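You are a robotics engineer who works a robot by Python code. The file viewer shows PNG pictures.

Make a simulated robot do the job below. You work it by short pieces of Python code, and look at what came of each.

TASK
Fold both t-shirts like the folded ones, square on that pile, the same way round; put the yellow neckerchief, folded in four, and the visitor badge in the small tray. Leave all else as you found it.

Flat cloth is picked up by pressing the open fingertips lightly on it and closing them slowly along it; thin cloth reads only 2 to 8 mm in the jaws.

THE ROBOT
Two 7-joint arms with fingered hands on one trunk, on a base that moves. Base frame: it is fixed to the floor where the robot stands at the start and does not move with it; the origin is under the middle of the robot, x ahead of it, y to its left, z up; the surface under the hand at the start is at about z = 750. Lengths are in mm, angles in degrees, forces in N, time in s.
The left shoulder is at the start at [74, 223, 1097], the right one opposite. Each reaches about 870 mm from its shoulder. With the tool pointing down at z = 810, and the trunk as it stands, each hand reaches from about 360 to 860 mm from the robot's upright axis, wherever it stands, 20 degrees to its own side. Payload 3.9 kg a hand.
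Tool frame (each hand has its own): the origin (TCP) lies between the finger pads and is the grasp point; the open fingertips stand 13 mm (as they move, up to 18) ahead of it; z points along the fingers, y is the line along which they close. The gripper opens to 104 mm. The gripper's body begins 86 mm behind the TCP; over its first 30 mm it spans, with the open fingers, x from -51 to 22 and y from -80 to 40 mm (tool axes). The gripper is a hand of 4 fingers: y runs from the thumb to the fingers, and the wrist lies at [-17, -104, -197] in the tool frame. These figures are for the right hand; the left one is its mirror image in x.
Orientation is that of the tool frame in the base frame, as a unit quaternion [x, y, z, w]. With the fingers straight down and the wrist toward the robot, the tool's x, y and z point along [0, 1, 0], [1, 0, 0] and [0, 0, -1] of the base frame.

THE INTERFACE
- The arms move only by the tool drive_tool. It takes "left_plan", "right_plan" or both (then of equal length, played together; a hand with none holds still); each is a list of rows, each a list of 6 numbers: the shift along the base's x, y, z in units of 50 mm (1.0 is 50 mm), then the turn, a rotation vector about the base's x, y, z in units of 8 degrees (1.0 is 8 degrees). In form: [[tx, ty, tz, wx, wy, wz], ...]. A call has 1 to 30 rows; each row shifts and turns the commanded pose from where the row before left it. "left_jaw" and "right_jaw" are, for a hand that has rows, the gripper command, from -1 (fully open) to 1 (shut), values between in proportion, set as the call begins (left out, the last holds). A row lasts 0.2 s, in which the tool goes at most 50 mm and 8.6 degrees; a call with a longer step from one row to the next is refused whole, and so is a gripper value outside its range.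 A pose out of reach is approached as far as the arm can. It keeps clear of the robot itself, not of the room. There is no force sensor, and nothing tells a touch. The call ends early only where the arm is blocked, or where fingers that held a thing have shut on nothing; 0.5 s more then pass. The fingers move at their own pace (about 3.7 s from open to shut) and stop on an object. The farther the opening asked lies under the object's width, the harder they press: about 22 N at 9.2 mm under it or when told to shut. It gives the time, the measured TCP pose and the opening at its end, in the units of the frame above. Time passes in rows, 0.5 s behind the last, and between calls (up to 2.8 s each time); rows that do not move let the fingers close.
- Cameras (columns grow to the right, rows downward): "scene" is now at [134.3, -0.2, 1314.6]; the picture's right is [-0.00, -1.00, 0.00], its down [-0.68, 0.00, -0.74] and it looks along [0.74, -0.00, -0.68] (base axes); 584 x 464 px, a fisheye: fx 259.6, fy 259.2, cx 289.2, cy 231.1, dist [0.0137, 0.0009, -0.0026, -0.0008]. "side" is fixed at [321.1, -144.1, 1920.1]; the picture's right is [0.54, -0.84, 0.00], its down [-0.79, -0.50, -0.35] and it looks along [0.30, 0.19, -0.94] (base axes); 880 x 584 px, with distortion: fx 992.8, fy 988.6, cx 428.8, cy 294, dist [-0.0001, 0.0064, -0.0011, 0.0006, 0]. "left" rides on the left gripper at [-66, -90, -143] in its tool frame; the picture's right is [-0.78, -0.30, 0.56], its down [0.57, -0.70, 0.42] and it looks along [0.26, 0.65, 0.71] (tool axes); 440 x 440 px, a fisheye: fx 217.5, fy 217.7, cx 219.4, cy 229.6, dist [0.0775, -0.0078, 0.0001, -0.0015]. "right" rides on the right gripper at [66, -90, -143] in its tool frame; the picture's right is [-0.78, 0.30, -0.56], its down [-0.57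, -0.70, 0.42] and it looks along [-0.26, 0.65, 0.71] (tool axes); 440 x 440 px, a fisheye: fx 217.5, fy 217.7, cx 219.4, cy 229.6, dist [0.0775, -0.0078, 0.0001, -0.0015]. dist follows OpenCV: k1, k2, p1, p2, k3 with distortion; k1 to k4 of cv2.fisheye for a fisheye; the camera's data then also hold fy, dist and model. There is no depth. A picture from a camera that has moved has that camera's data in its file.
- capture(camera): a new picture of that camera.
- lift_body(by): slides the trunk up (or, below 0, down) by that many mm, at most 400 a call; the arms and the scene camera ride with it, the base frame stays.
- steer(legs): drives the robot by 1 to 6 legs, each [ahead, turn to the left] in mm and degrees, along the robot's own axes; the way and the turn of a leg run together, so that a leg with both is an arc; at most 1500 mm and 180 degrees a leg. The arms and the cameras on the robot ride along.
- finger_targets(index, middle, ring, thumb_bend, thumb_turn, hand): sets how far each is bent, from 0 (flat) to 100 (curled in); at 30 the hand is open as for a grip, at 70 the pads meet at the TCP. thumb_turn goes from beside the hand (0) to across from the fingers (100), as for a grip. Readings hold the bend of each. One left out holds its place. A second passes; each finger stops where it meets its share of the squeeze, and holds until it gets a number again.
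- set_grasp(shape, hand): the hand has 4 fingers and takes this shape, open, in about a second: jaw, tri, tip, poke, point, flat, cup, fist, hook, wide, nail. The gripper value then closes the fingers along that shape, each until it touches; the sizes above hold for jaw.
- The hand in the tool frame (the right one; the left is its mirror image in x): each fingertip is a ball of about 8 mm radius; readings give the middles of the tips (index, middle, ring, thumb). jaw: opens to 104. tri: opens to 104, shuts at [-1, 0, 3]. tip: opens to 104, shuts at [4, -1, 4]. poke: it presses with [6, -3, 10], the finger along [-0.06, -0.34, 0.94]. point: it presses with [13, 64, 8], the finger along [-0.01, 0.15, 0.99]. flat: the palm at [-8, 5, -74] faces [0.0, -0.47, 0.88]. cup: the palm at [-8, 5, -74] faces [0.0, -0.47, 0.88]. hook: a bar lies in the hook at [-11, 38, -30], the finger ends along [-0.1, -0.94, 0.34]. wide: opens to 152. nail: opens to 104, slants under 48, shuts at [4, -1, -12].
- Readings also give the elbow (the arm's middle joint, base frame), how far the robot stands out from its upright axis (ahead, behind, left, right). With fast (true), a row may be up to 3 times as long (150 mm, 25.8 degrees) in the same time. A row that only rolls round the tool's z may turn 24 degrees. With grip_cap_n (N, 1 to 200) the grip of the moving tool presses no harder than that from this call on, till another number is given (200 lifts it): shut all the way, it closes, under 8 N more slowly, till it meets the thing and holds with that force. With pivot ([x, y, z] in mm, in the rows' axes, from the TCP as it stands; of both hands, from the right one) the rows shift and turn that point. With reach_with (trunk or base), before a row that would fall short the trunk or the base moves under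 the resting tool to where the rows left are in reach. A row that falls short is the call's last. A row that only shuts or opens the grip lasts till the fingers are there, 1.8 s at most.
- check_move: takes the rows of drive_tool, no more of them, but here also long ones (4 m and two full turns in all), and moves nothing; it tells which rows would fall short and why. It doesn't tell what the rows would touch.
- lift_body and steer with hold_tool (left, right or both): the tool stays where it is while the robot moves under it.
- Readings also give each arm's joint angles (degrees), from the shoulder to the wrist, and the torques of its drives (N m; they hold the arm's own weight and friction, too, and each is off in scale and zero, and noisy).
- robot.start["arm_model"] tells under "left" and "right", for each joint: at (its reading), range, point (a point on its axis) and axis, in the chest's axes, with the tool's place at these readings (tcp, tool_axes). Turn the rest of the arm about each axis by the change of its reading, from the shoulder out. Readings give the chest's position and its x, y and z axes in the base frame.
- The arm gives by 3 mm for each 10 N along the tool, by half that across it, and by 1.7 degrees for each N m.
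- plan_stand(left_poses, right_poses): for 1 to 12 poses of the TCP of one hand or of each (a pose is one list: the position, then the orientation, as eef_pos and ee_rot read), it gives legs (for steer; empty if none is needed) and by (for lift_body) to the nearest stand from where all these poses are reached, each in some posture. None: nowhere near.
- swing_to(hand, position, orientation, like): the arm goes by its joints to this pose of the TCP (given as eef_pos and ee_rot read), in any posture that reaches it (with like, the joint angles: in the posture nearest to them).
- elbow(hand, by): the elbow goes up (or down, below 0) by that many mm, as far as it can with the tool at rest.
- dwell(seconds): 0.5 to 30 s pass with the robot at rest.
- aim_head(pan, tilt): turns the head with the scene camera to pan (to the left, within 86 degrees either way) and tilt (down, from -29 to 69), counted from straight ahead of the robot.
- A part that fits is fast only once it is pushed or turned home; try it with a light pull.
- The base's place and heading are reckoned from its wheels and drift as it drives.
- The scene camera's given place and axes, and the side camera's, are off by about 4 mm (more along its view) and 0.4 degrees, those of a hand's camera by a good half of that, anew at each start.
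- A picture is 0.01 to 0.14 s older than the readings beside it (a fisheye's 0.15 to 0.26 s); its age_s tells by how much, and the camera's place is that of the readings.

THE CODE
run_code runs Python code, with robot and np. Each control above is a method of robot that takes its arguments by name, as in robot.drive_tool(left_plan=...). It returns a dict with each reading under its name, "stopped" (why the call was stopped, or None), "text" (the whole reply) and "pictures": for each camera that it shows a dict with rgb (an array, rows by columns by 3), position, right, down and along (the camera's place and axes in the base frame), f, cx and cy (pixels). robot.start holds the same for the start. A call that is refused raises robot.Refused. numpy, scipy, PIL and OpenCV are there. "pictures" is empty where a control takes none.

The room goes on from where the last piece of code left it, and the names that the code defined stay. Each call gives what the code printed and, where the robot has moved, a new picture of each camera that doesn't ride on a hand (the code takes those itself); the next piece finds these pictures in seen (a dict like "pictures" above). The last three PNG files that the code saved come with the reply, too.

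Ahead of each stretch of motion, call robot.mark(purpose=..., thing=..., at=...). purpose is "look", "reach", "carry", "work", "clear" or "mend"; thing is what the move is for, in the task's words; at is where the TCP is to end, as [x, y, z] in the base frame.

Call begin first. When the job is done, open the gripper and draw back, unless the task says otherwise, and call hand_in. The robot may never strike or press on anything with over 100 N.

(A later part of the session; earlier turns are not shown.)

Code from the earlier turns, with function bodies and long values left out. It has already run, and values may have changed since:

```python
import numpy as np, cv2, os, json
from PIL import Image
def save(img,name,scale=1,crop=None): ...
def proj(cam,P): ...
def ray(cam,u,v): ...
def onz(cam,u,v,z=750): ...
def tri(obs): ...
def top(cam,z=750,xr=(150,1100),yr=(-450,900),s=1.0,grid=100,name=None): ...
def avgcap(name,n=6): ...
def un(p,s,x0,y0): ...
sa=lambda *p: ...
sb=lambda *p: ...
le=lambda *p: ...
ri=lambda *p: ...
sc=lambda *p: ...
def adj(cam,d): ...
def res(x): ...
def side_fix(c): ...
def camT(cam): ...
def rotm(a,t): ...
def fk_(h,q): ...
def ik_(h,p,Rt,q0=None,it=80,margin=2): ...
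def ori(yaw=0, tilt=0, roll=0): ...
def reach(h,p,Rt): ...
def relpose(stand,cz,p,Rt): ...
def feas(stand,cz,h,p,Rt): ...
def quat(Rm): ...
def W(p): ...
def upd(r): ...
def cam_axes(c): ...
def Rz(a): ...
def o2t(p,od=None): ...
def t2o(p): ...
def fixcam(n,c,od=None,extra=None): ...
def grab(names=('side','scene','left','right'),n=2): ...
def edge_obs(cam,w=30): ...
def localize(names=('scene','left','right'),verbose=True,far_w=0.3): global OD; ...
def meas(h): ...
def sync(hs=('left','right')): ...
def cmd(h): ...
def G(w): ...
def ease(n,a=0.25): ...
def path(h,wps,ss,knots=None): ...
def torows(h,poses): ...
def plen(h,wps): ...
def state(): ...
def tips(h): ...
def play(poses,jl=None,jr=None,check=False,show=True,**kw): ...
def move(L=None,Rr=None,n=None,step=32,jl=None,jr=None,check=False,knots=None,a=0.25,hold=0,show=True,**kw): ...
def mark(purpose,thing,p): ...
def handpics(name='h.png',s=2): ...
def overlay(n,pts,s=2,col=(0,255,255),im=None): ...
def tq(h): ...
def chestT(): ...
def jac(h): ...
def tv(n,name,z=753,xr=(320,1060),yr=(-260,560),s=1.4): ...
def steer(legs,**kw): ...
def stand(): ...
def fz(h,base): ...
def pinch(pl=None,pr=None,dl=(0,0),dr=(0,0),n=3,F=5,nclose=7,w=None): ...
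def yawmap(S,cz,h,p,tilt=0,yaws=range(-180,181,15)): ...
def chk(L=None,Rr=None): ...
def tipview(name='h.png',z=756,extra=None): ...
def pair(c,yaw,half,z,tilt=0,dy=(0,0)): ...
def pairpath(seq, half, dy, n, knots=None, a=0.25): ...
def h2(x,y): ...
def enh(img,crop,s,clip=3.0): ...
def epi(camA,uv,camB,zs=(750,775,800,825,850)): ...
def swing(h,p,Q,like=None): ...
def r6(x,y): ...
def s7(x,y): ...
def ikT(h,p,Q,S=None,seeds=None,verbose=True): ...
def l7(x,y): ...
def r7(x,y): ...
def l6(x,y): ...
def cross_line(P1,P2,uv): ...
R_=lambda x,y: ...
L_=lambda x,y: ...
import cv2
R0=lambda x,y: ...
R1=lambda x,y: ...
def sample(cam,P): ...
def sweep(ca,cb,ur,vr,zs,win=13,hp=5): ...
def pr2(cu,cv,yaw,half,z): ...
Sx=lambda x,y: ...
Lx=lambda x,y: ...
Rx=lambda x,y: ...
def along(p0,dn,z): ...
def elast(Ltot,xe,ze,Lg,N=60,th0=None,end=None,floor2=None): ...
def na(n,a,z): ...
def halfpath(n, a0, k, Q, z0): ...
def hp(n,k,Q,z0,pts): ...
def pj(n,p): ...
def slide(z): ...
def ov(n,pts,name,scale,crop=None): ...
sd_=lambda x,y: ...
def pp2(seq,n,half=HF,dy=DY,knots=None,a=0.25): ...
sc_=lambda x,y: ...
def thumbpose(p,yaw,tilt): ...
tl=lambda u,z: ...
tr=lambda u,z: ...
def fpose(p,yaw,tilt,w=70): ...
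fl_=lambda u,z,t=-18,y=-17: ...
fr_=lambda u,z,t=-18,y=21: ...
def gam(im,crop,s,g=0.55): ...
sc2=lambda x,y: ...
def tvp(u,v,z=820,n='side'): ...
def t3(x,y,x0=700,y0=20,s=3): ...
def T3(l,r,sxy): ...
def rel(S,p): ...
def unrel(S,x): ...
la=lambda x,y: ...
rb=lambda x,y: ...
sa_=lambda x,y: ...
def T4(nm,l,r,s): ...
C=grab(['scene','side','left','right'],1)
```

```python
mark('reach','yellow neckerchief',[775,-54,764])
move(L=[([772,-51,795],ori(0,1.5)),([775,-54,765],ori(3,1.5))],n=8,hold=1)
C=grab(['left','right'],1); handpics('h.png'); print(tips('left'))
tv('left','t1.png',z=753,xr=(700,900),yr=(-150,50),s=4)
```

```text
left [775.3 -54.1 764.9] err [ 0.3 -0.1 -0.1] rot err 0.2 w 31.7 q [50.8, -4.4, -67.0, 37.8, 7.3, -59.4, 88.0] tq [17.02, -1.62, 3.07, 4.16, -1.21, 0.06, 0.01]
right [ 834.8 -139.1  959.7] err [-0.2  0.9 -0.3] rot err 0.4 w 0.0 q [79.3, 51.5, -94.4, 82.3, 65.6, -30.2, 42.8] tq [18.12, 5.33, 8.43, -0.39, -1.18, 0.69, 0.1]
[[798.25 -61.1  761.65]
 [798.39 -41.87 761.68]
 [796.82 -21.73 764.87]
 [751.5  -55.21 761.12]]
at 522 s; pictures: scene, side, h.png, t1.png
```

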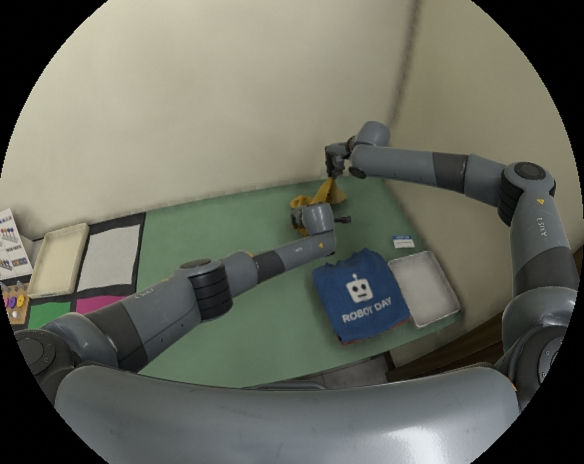

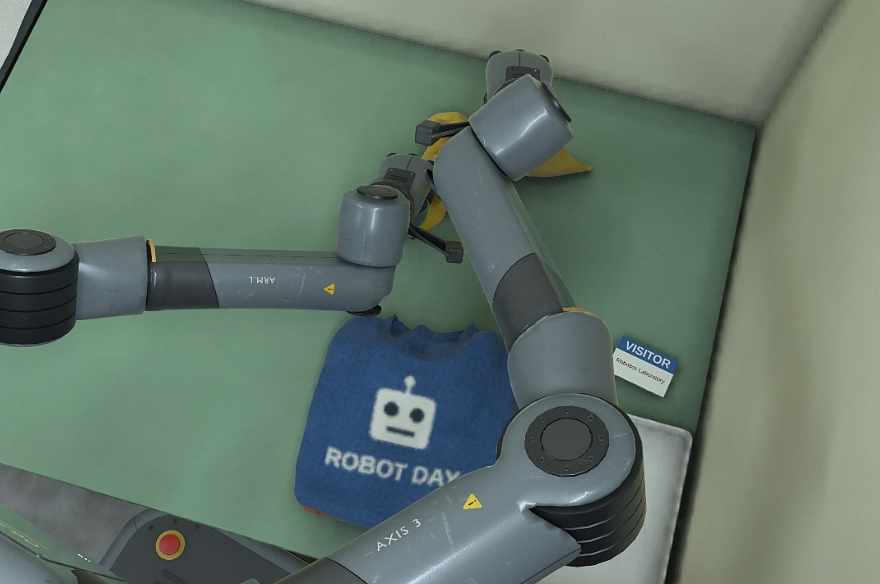

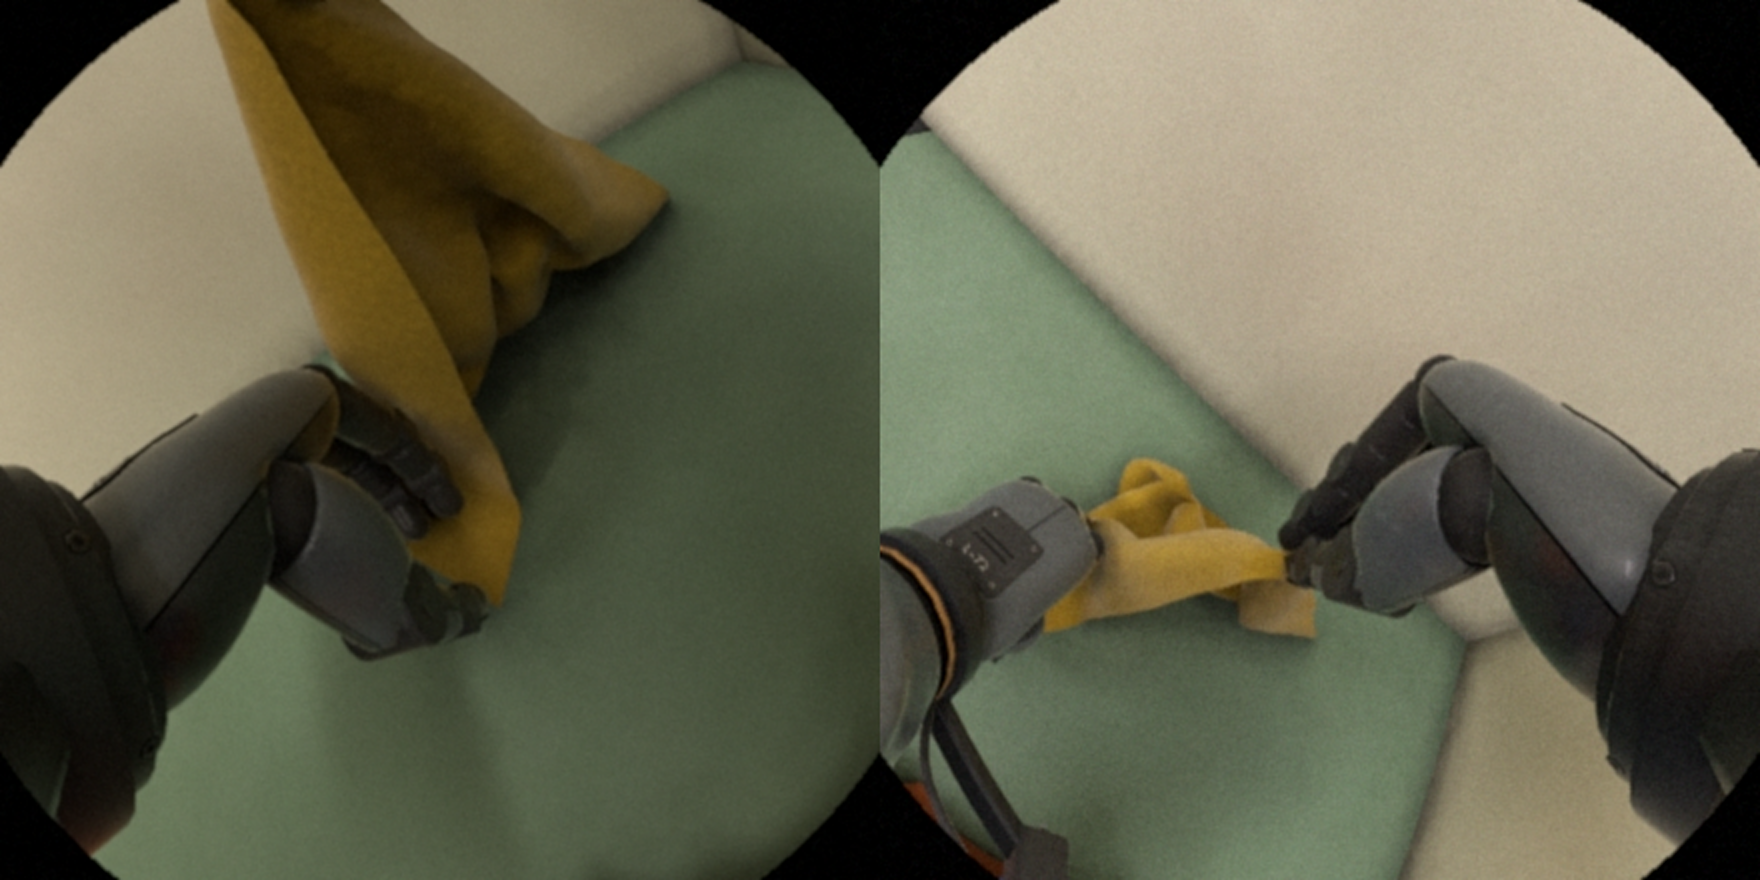

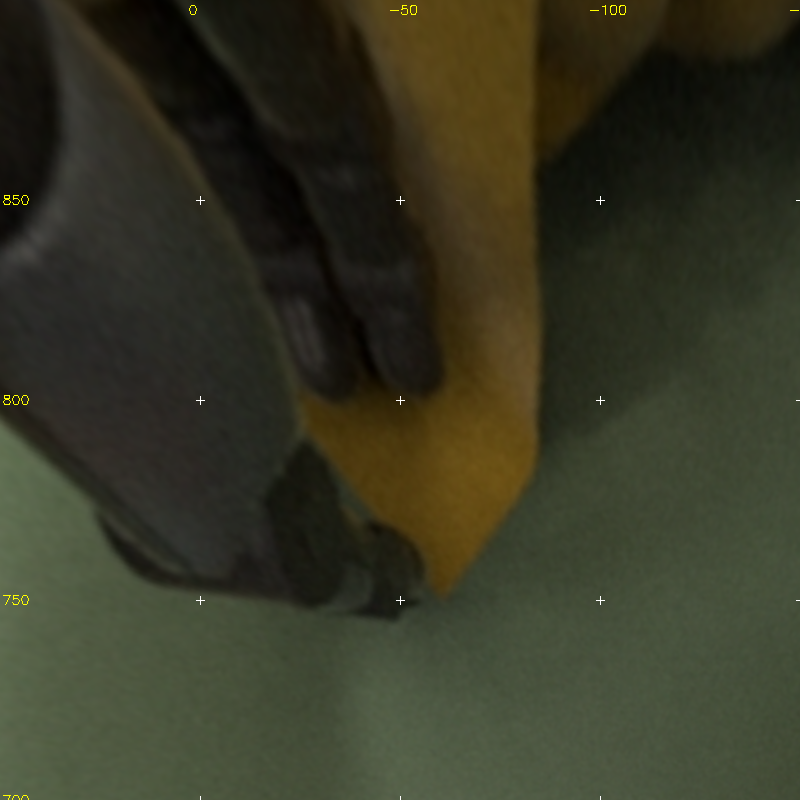

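```python
move(L=[([779,-58,760],ori(3,1.5))],n=3,hold=1)
C=grab(['left'],1); print(tips('left'))
Image.fromarray(gam(C['left']['rgb'],(150,190,320,350),5,0.7)).save('h.png')
```

```text
left [778.8 -57.8 760.6] err [-0.2  0.2  0.6] rot err 0.2 w 31.7 q [53.9, -5.5, -73.1, 33.5, 13.3, -56.7, 90.2] tq [16.23, -1.21, 3.03, 2.83, -0.87, 0.08, -0.01]
right [ 834.6 -139.2  959.6] err [-0.4  0.8 -0.4] rot err 0.4 w 0.0 q [79.3, 51.5, -94.4, 82.2, 65.6, -30.2, 42.8] tq [18.97, 5.47, 8.35, 0.0, -1.11, 0.58, 0.07]
[[801.77 -64.74 757.35]
 [801.92 -45.51 757.38]
 [800.34 -25.36 760.57]
 [755.02 -58.85 756.82]]
at 523 s; pictures: scene, side, h.png
```

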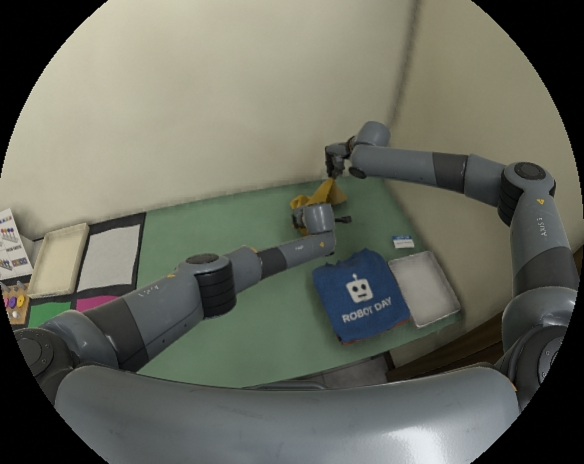

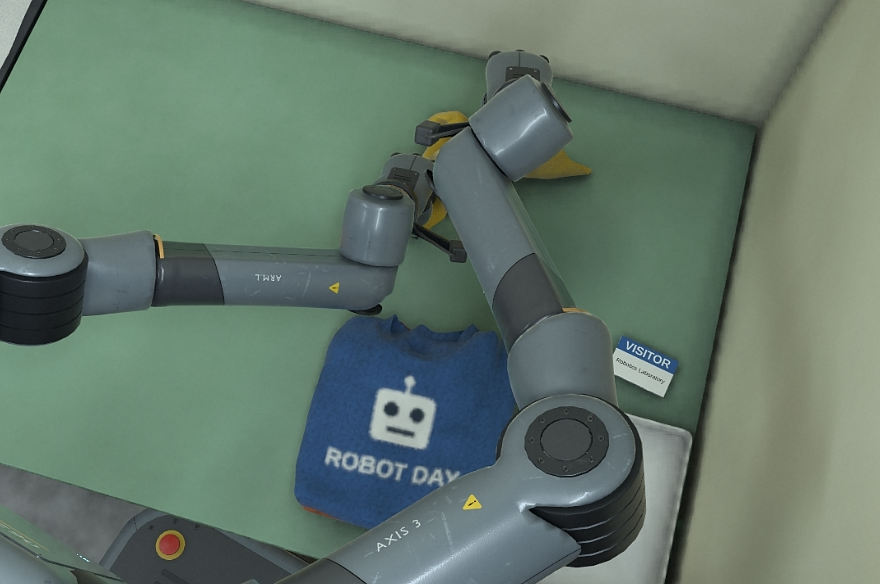

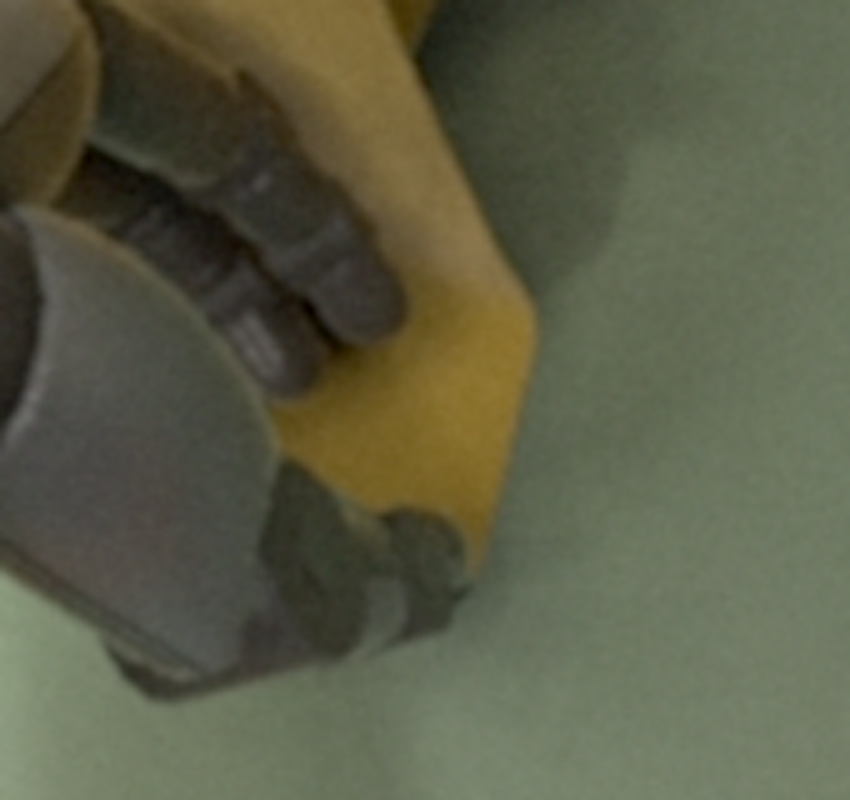

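```python
move(L=[([779,-58,758.5],ori(3,1.5))],n=1,jl=1,hold=6)
C=grab(['left'],1); print(tips('left'))
Image.fromarray(gam(C['left']['rgb'],(150,190,320,350),5,0.7)).save('h.png')
```

```text
left [778.5 -58.9 761.2] err [-0.5 -0.9  2.7] rot err 0.4 w 0.0 q [54.1, -5.8, -73.0, 33.0, 13.5, -56.4, 90.1] tq [14.45, -0.64, 2.44, 1.81, -0.58, -0.17, 0.0]
right [ 834.  -139.   960.2] err [-1.   1.   0.2] rot err 0.3 w 0.0 q [79.3, 51.5, -94.4, 82.3, 65.5, -30.2, 42.8] tq [18.63, 5.25, 8.31, -0.26, -1.12, 0.6, 0.08]
[[781.82 -66.48 757.27]
 [779.68 -47.86 755.63]
 [776.79 -29.47 761.27]
 [770.58 -59.39 756.82]]
at 525 s; pictures: scene, side, h.png
```

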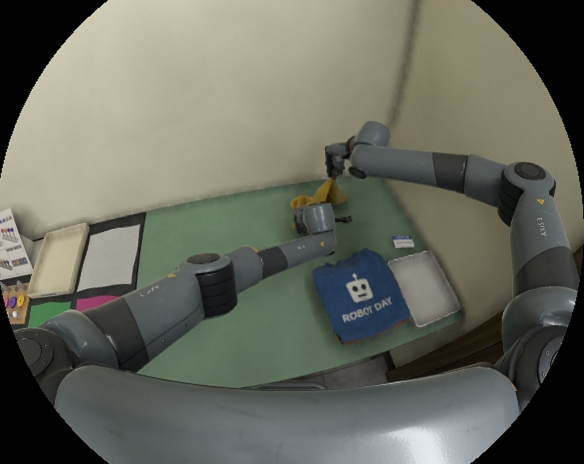

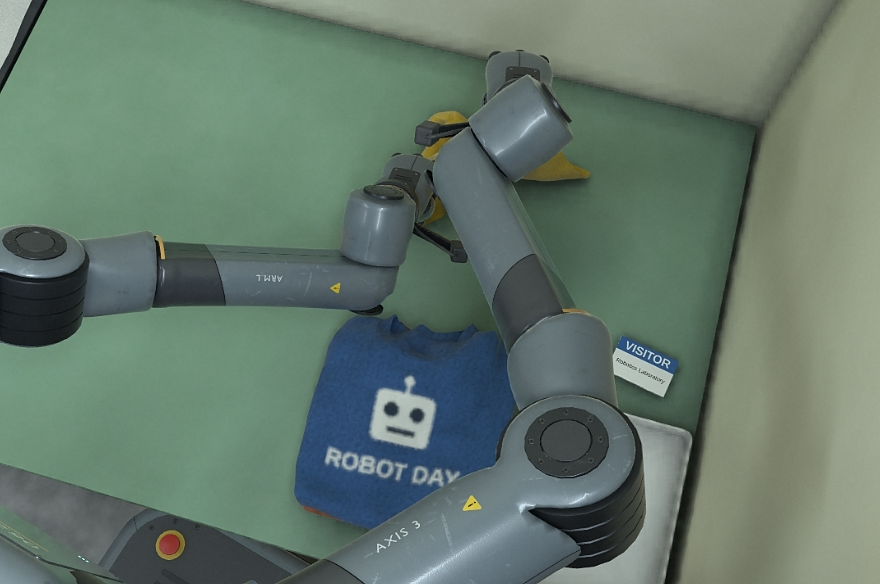

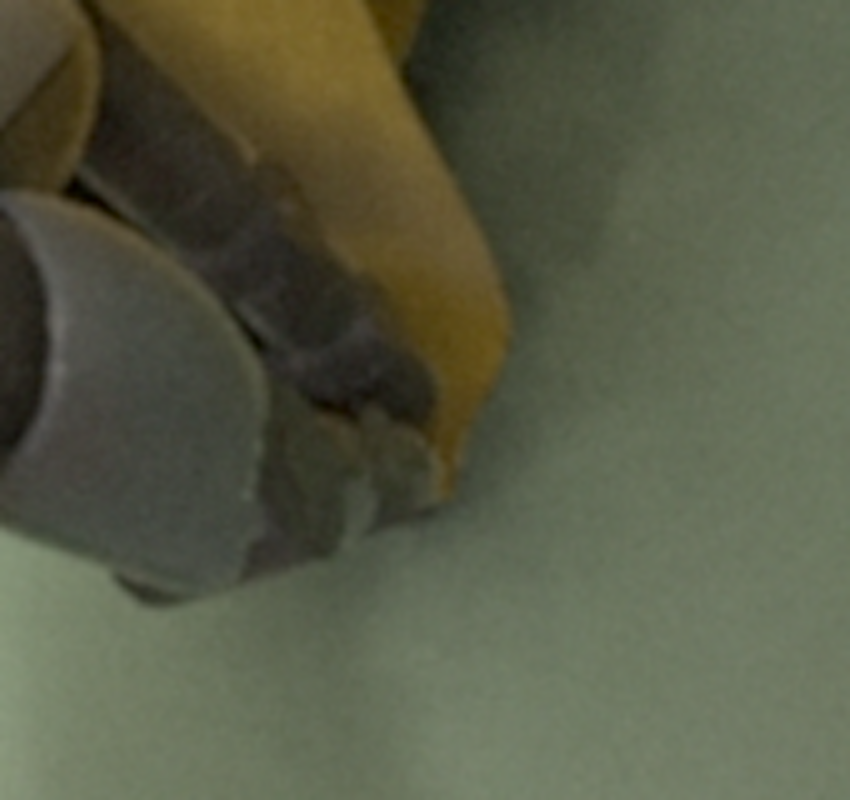

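```python
mark('carry','yellow neckerchief',[810,55,900])
move(L=[([780,-52,785],ori(2,1.5)),([792,5,845],ori(-4,2)),([805,55,900],ori(-8,3))],n=9)
C=grab(['left','right'],1); handpics('h.png')
```

```text
left [804.8  55.3 900.4] err [-0.2  0.3  0.4] rot err 0.3 w 0.0 q [50.3, 33.2, -65.3, 88.7, 20.7, -69.6, 75.7] tq [16.82, 2.49, 7.87, 3.56, -1.26, 0.2, 0.01]
right [ 835.  -139.3  959.8] err [ 0.   0.7 -0.2] rot err 0.4 w 0.0 q [79.3, 51.5, -94.4, 82.2, 65.6, -30.2, 42.8] tq [18.07, 4.78, 8.2, -0.65, -1.22, 0.6, 0.15]
at 528 s; pictures: scene, side, h.png
```

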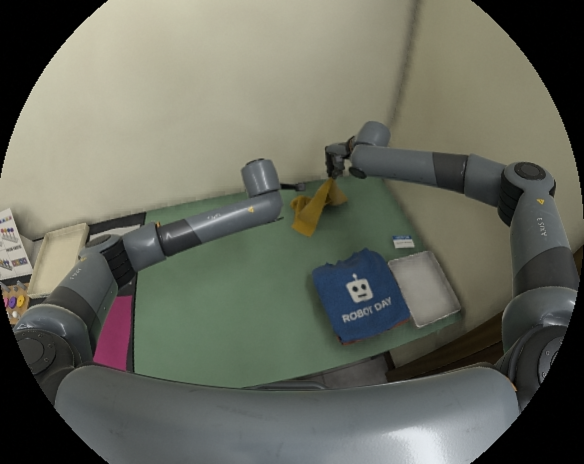

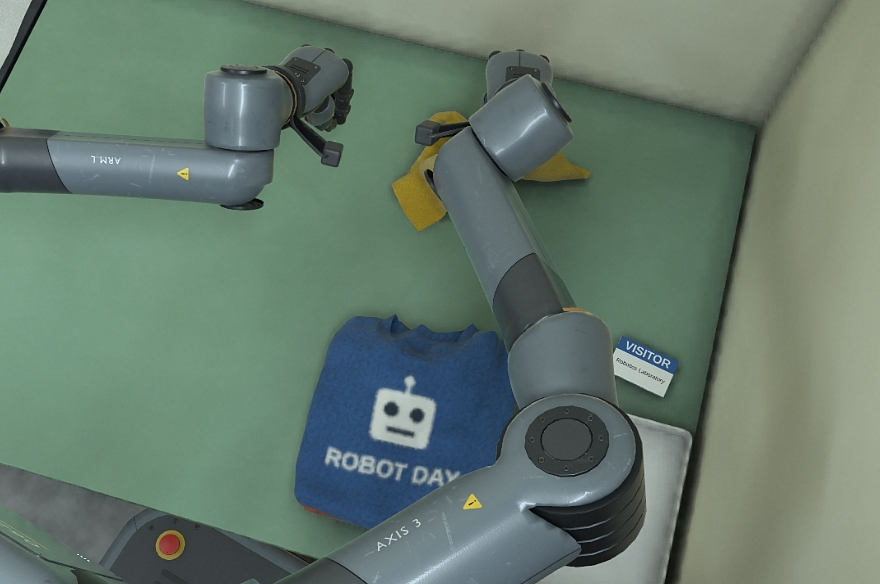

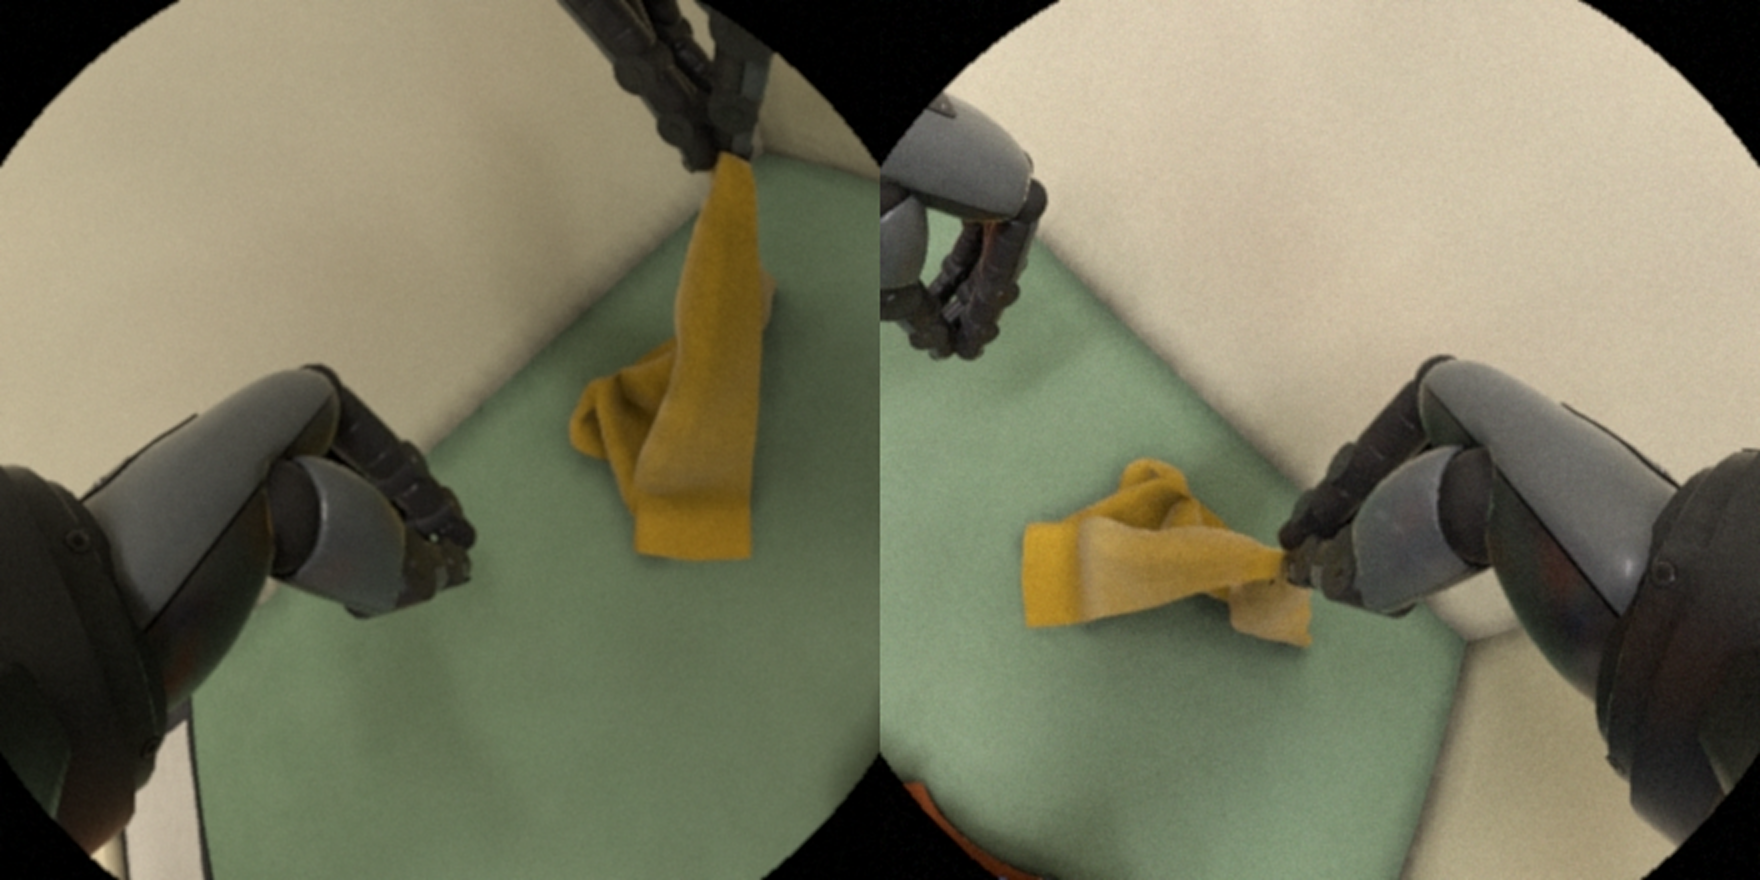

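```python
C=grab(['side','left','right'],2)
tv('left','t1.png',z=753,xr=(700,1000),yr=(-280,60),s=3)
tv('right','t3.png',z=753,xr=(700,1000),yr=(-280,60),s=3)
Image.fromarray(np.hstack([gam(C['left']['rgb'],(270,60,400,300),4,0.7),cv2.resize(gam(C['right']['rgb'],(55,200,230,340),5,0.8),(1200,960))])).save('h.png')
```

```text
at 531 s; pictures: t1.png, t3.png, h.png
```

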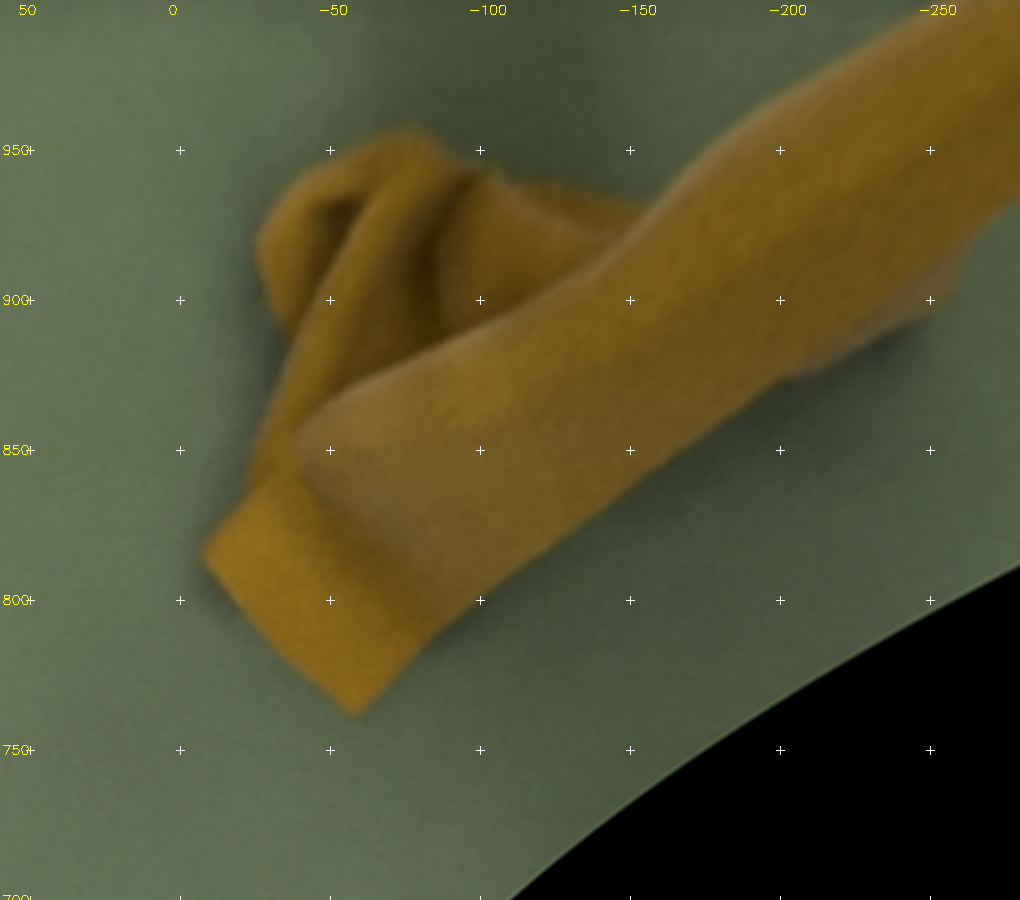

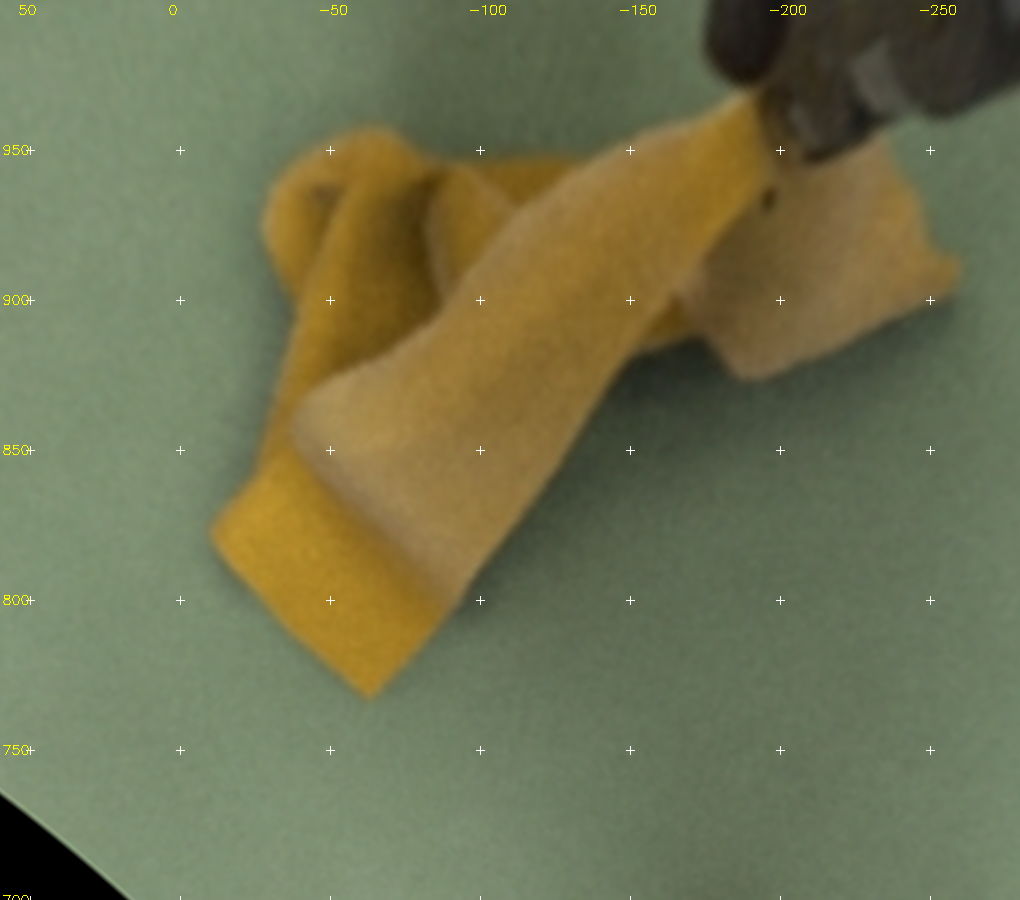

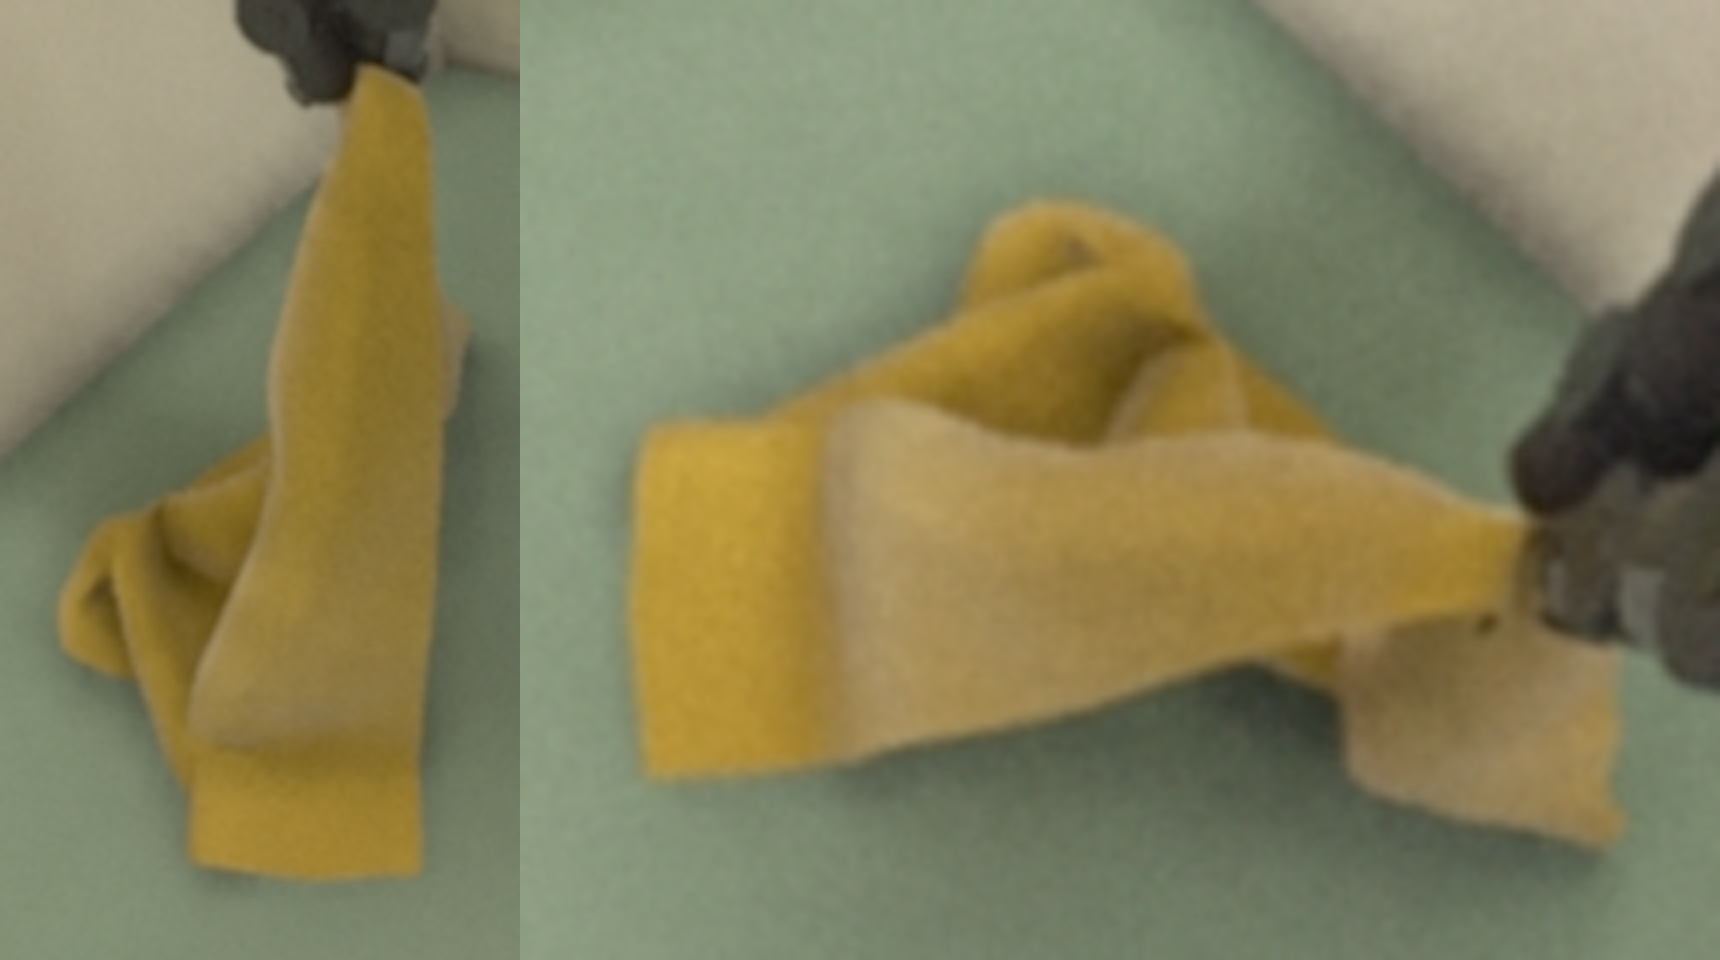

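```python
L=[([792,-25,830],ori(-35,2)),([793,-64,785],ori(-46,1.5))]
Rr=[([878,-180,900],ori(10,4))]
print(chk(L=[([800,20,870],ori(-20,2))]+L+[([796,-67,760],ori(-46,1.5))]),chk(Rr=Rr))
mark('mend','yellow neckerchief',[793,-64,785])
move(L=L,Rr=Rr,n=10,jl=G(40))
C=grab(['left','right'],1); handpics('h.png'); print(tips('left'))
tv('left','t1.png',z=753,xr=(700,920),yr=(-200,30),s=4)
```

```text
every row is in reach
every row is in reach
True True
left [793.4 -64.3 785.5] err [ 0.4 -0.3  0.5] rot err 0.3 w 37.8 q [57.6, 11.8, -77.6, 51.3, 42.6, -32.4, 35.4] tq [18.13, 2.12, 5.84, 2.8, -0.99, 0.55, 0.09]
right [ 877.5 -178.8  900.3] err [-0.5  1.2  0.3] rot err 0.3 w 0.0 q [74.3, 37.7, -91.6, 55.5, 84.9, -26.0, 17.0] tq [19.64, 5.18, 6.57, -0.97, -1.02, 0.86, 0.01]
[[806.43 -90.7  781.83]
 [821.08 -76.51 782.99]
 [835.73 -62.17 784.74]
 [773.53 -43.85 781.03]]
at 536 s; pictures: scene, side, h.png, t1.png
```

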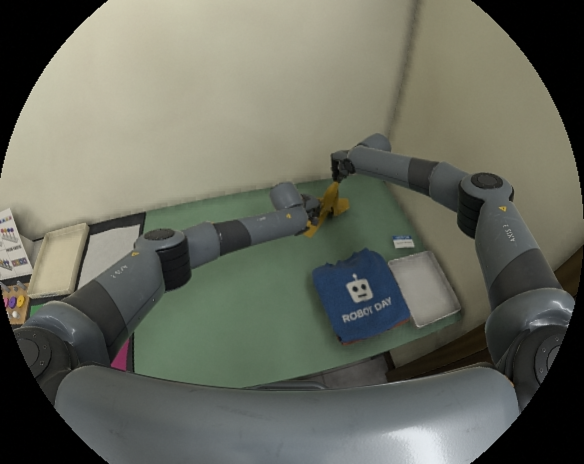

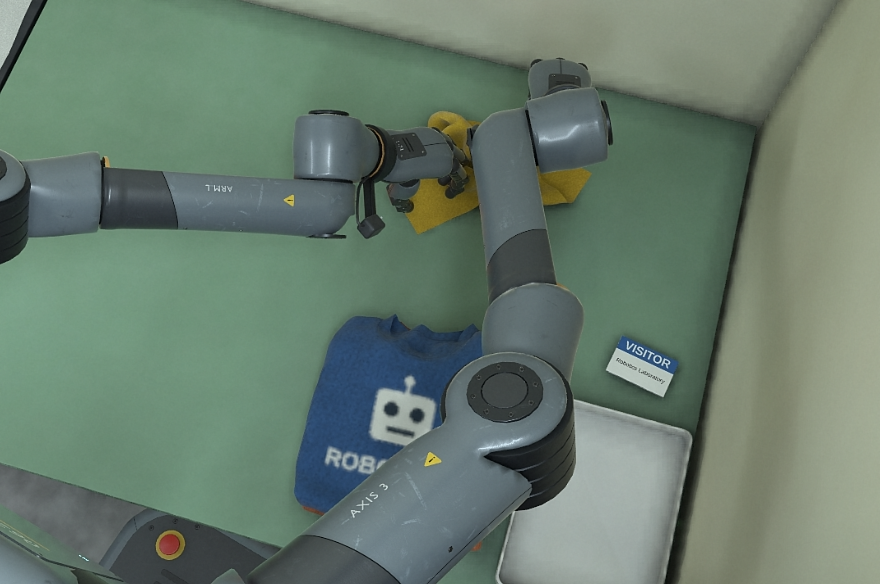

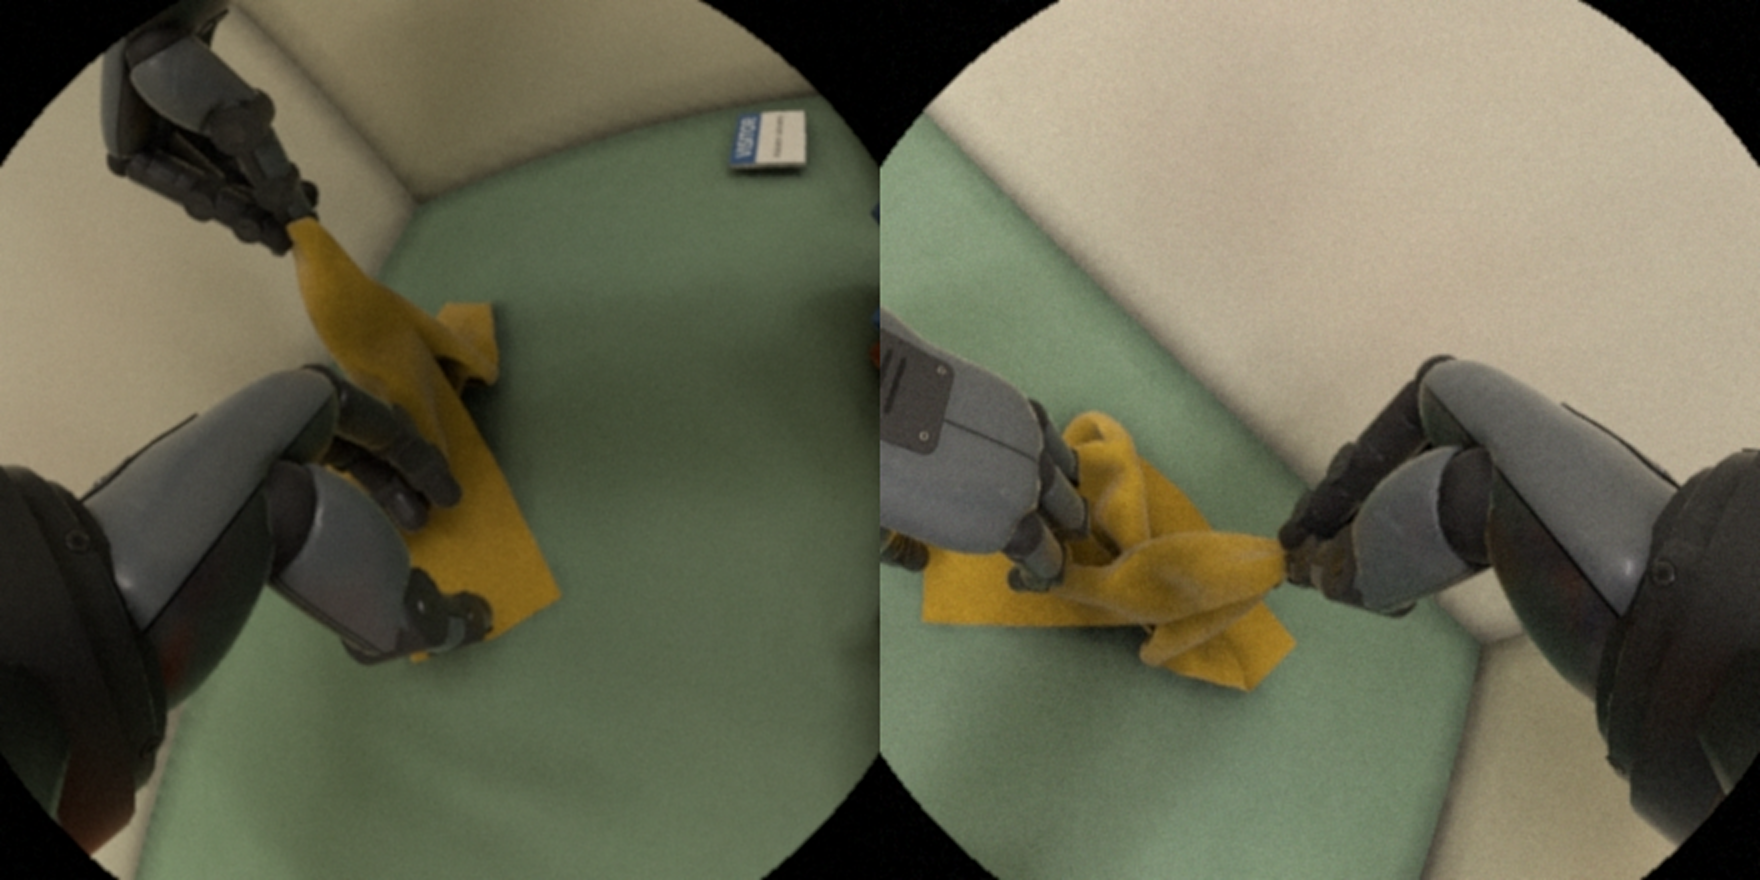

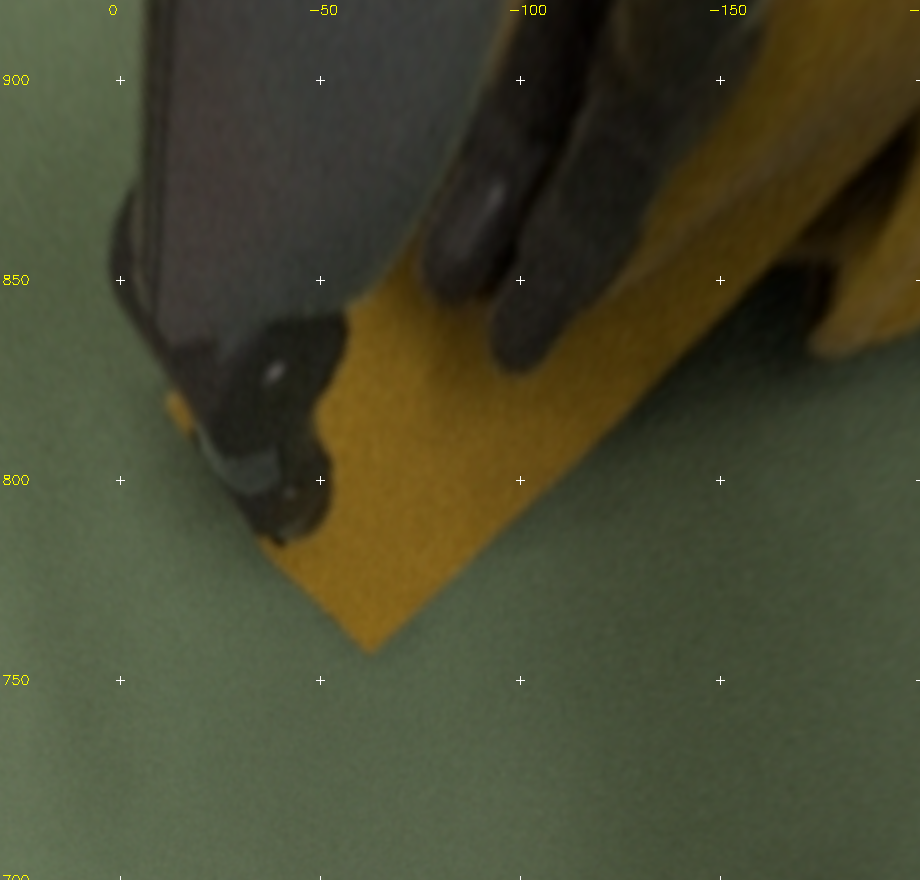

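```python
mark('reach','yellow neckerchief',[793.5,-72.5,759])
move(L=[([793.5,-72,770],ori(-46,0.7)),([793.5,-72.5,759],ori(-46,0.5))],n=4,hold=1)
C=grab(['left'],1); print(tips('left')); a=gam(C['left']['rgb'],(150,190,320,350),5,0.7)
Image.fromarray(a).save('h.png')
```

```text
left [794.1 -72.4 760.5] err [0.6 0.1 1.5] rot err 0.3 w 37.8 q [58.8, 3.9, -78.9, 37.9, 49.6, -28.4, 28.6] tq [17.72, 0.77, 3.63, 1.81, -0.62, 0.58, 0.01]
right [ 877.5 -178.9  900.3] err [-0.5  1.1  0.3] rot err 0.3 w 0.0 q [74.3, 37.6, -91.6, 55.3, 85.0, -26.0, 16.8] tq [19.99, 5.06, 6.46, -0.73, -1.01, 0.8, 0.08]
[[807.13 -98.8  756.43]
 [821.8  -84.62 757.53]
 [836.46 -70.3  759.23]
 [774.23 -51.95 756.47]]
at 537 s; pictures: scene, side, h.png
```

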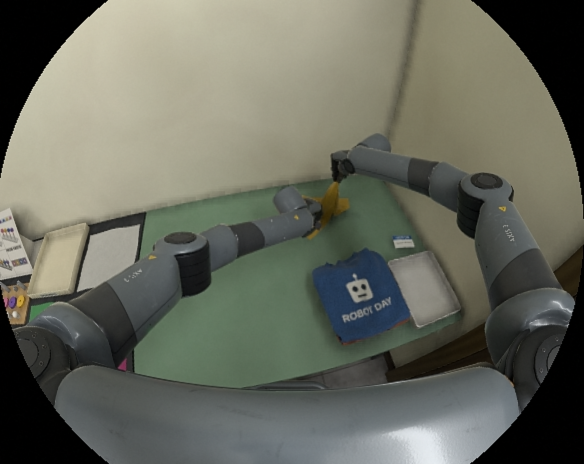

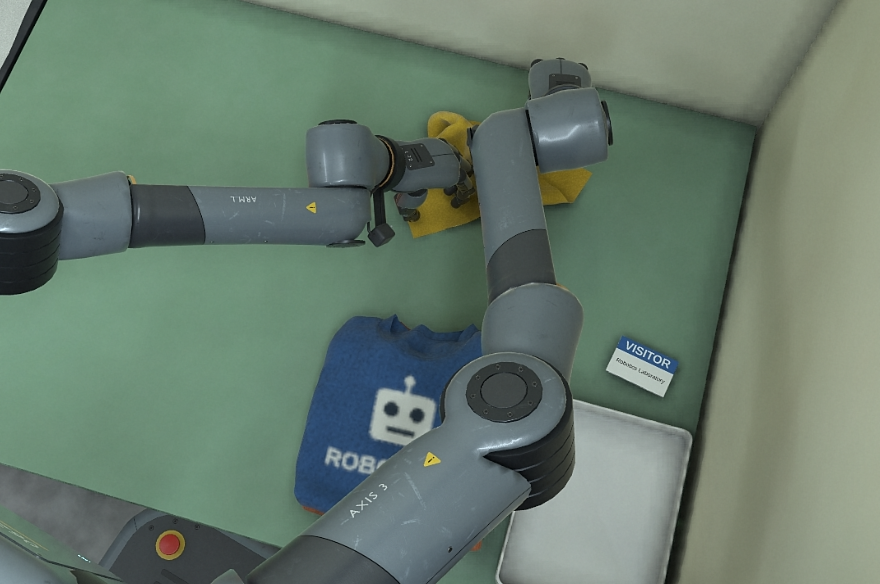

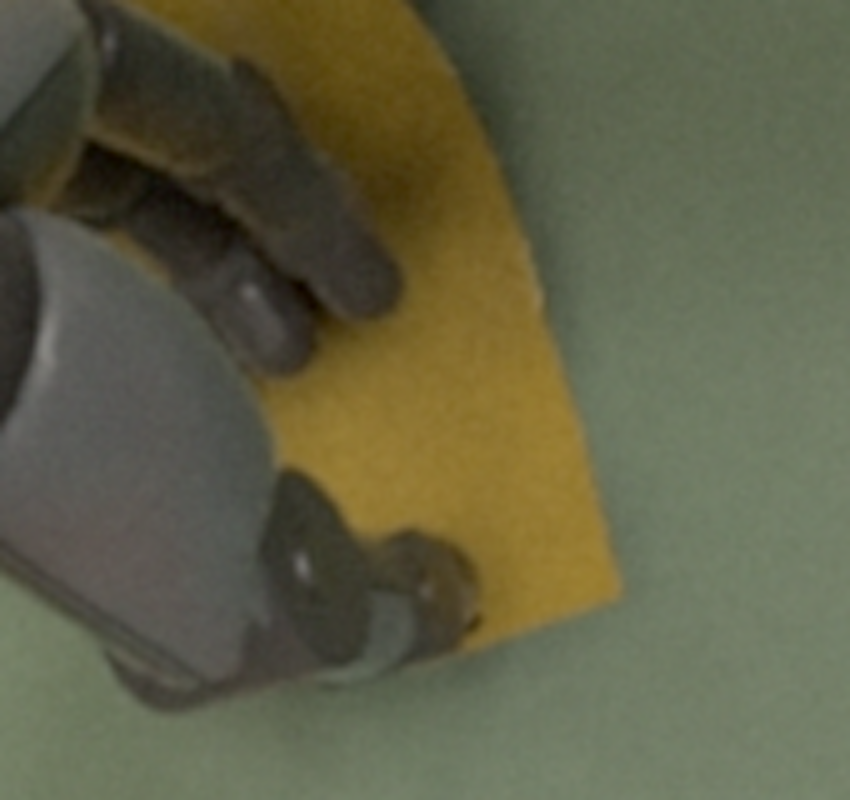

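```python
move(L=[([793.5,-72.5,758.3],ori(-46,0.5))],n=1,jl=1,hold=7)
C=grab(['left'],1); print(tips('left')); a=gam(C['left']['rgb'],(150,190,320,350),5,0.7)
Image.fromarray(a).save('h.png')
```

```text
left [794.4 -73.  760.7] err [ 0.9 -0.5  2.4] rot err 0.4 w 0.0 q [58.8, 3.6, -78.9, 37.4, 49.6, -28.2, 28.5] tq [15.92, 0.99, 3.37, 1.7, -0.51, 0.29, 0.04]
right [ 877.3 -178.8  900.5] err [-0.7  1.2  0.5] rot err 0.3 w 0.0 q [74.3, 37.6, -91.6, 55.3, 85.0, -26.0, 16.8] tq [19.93, 5.64, 6.48, -0.72, -1.07, 0.72, 0.11]
[[789.2  -77.05 757.78]
 [805.54 -68.8  755.28]
 [814.78 -52.15 759.44]
 [792.79 -68.22 757.85]]
at 540 s; pictures: scene, side, h.png
```

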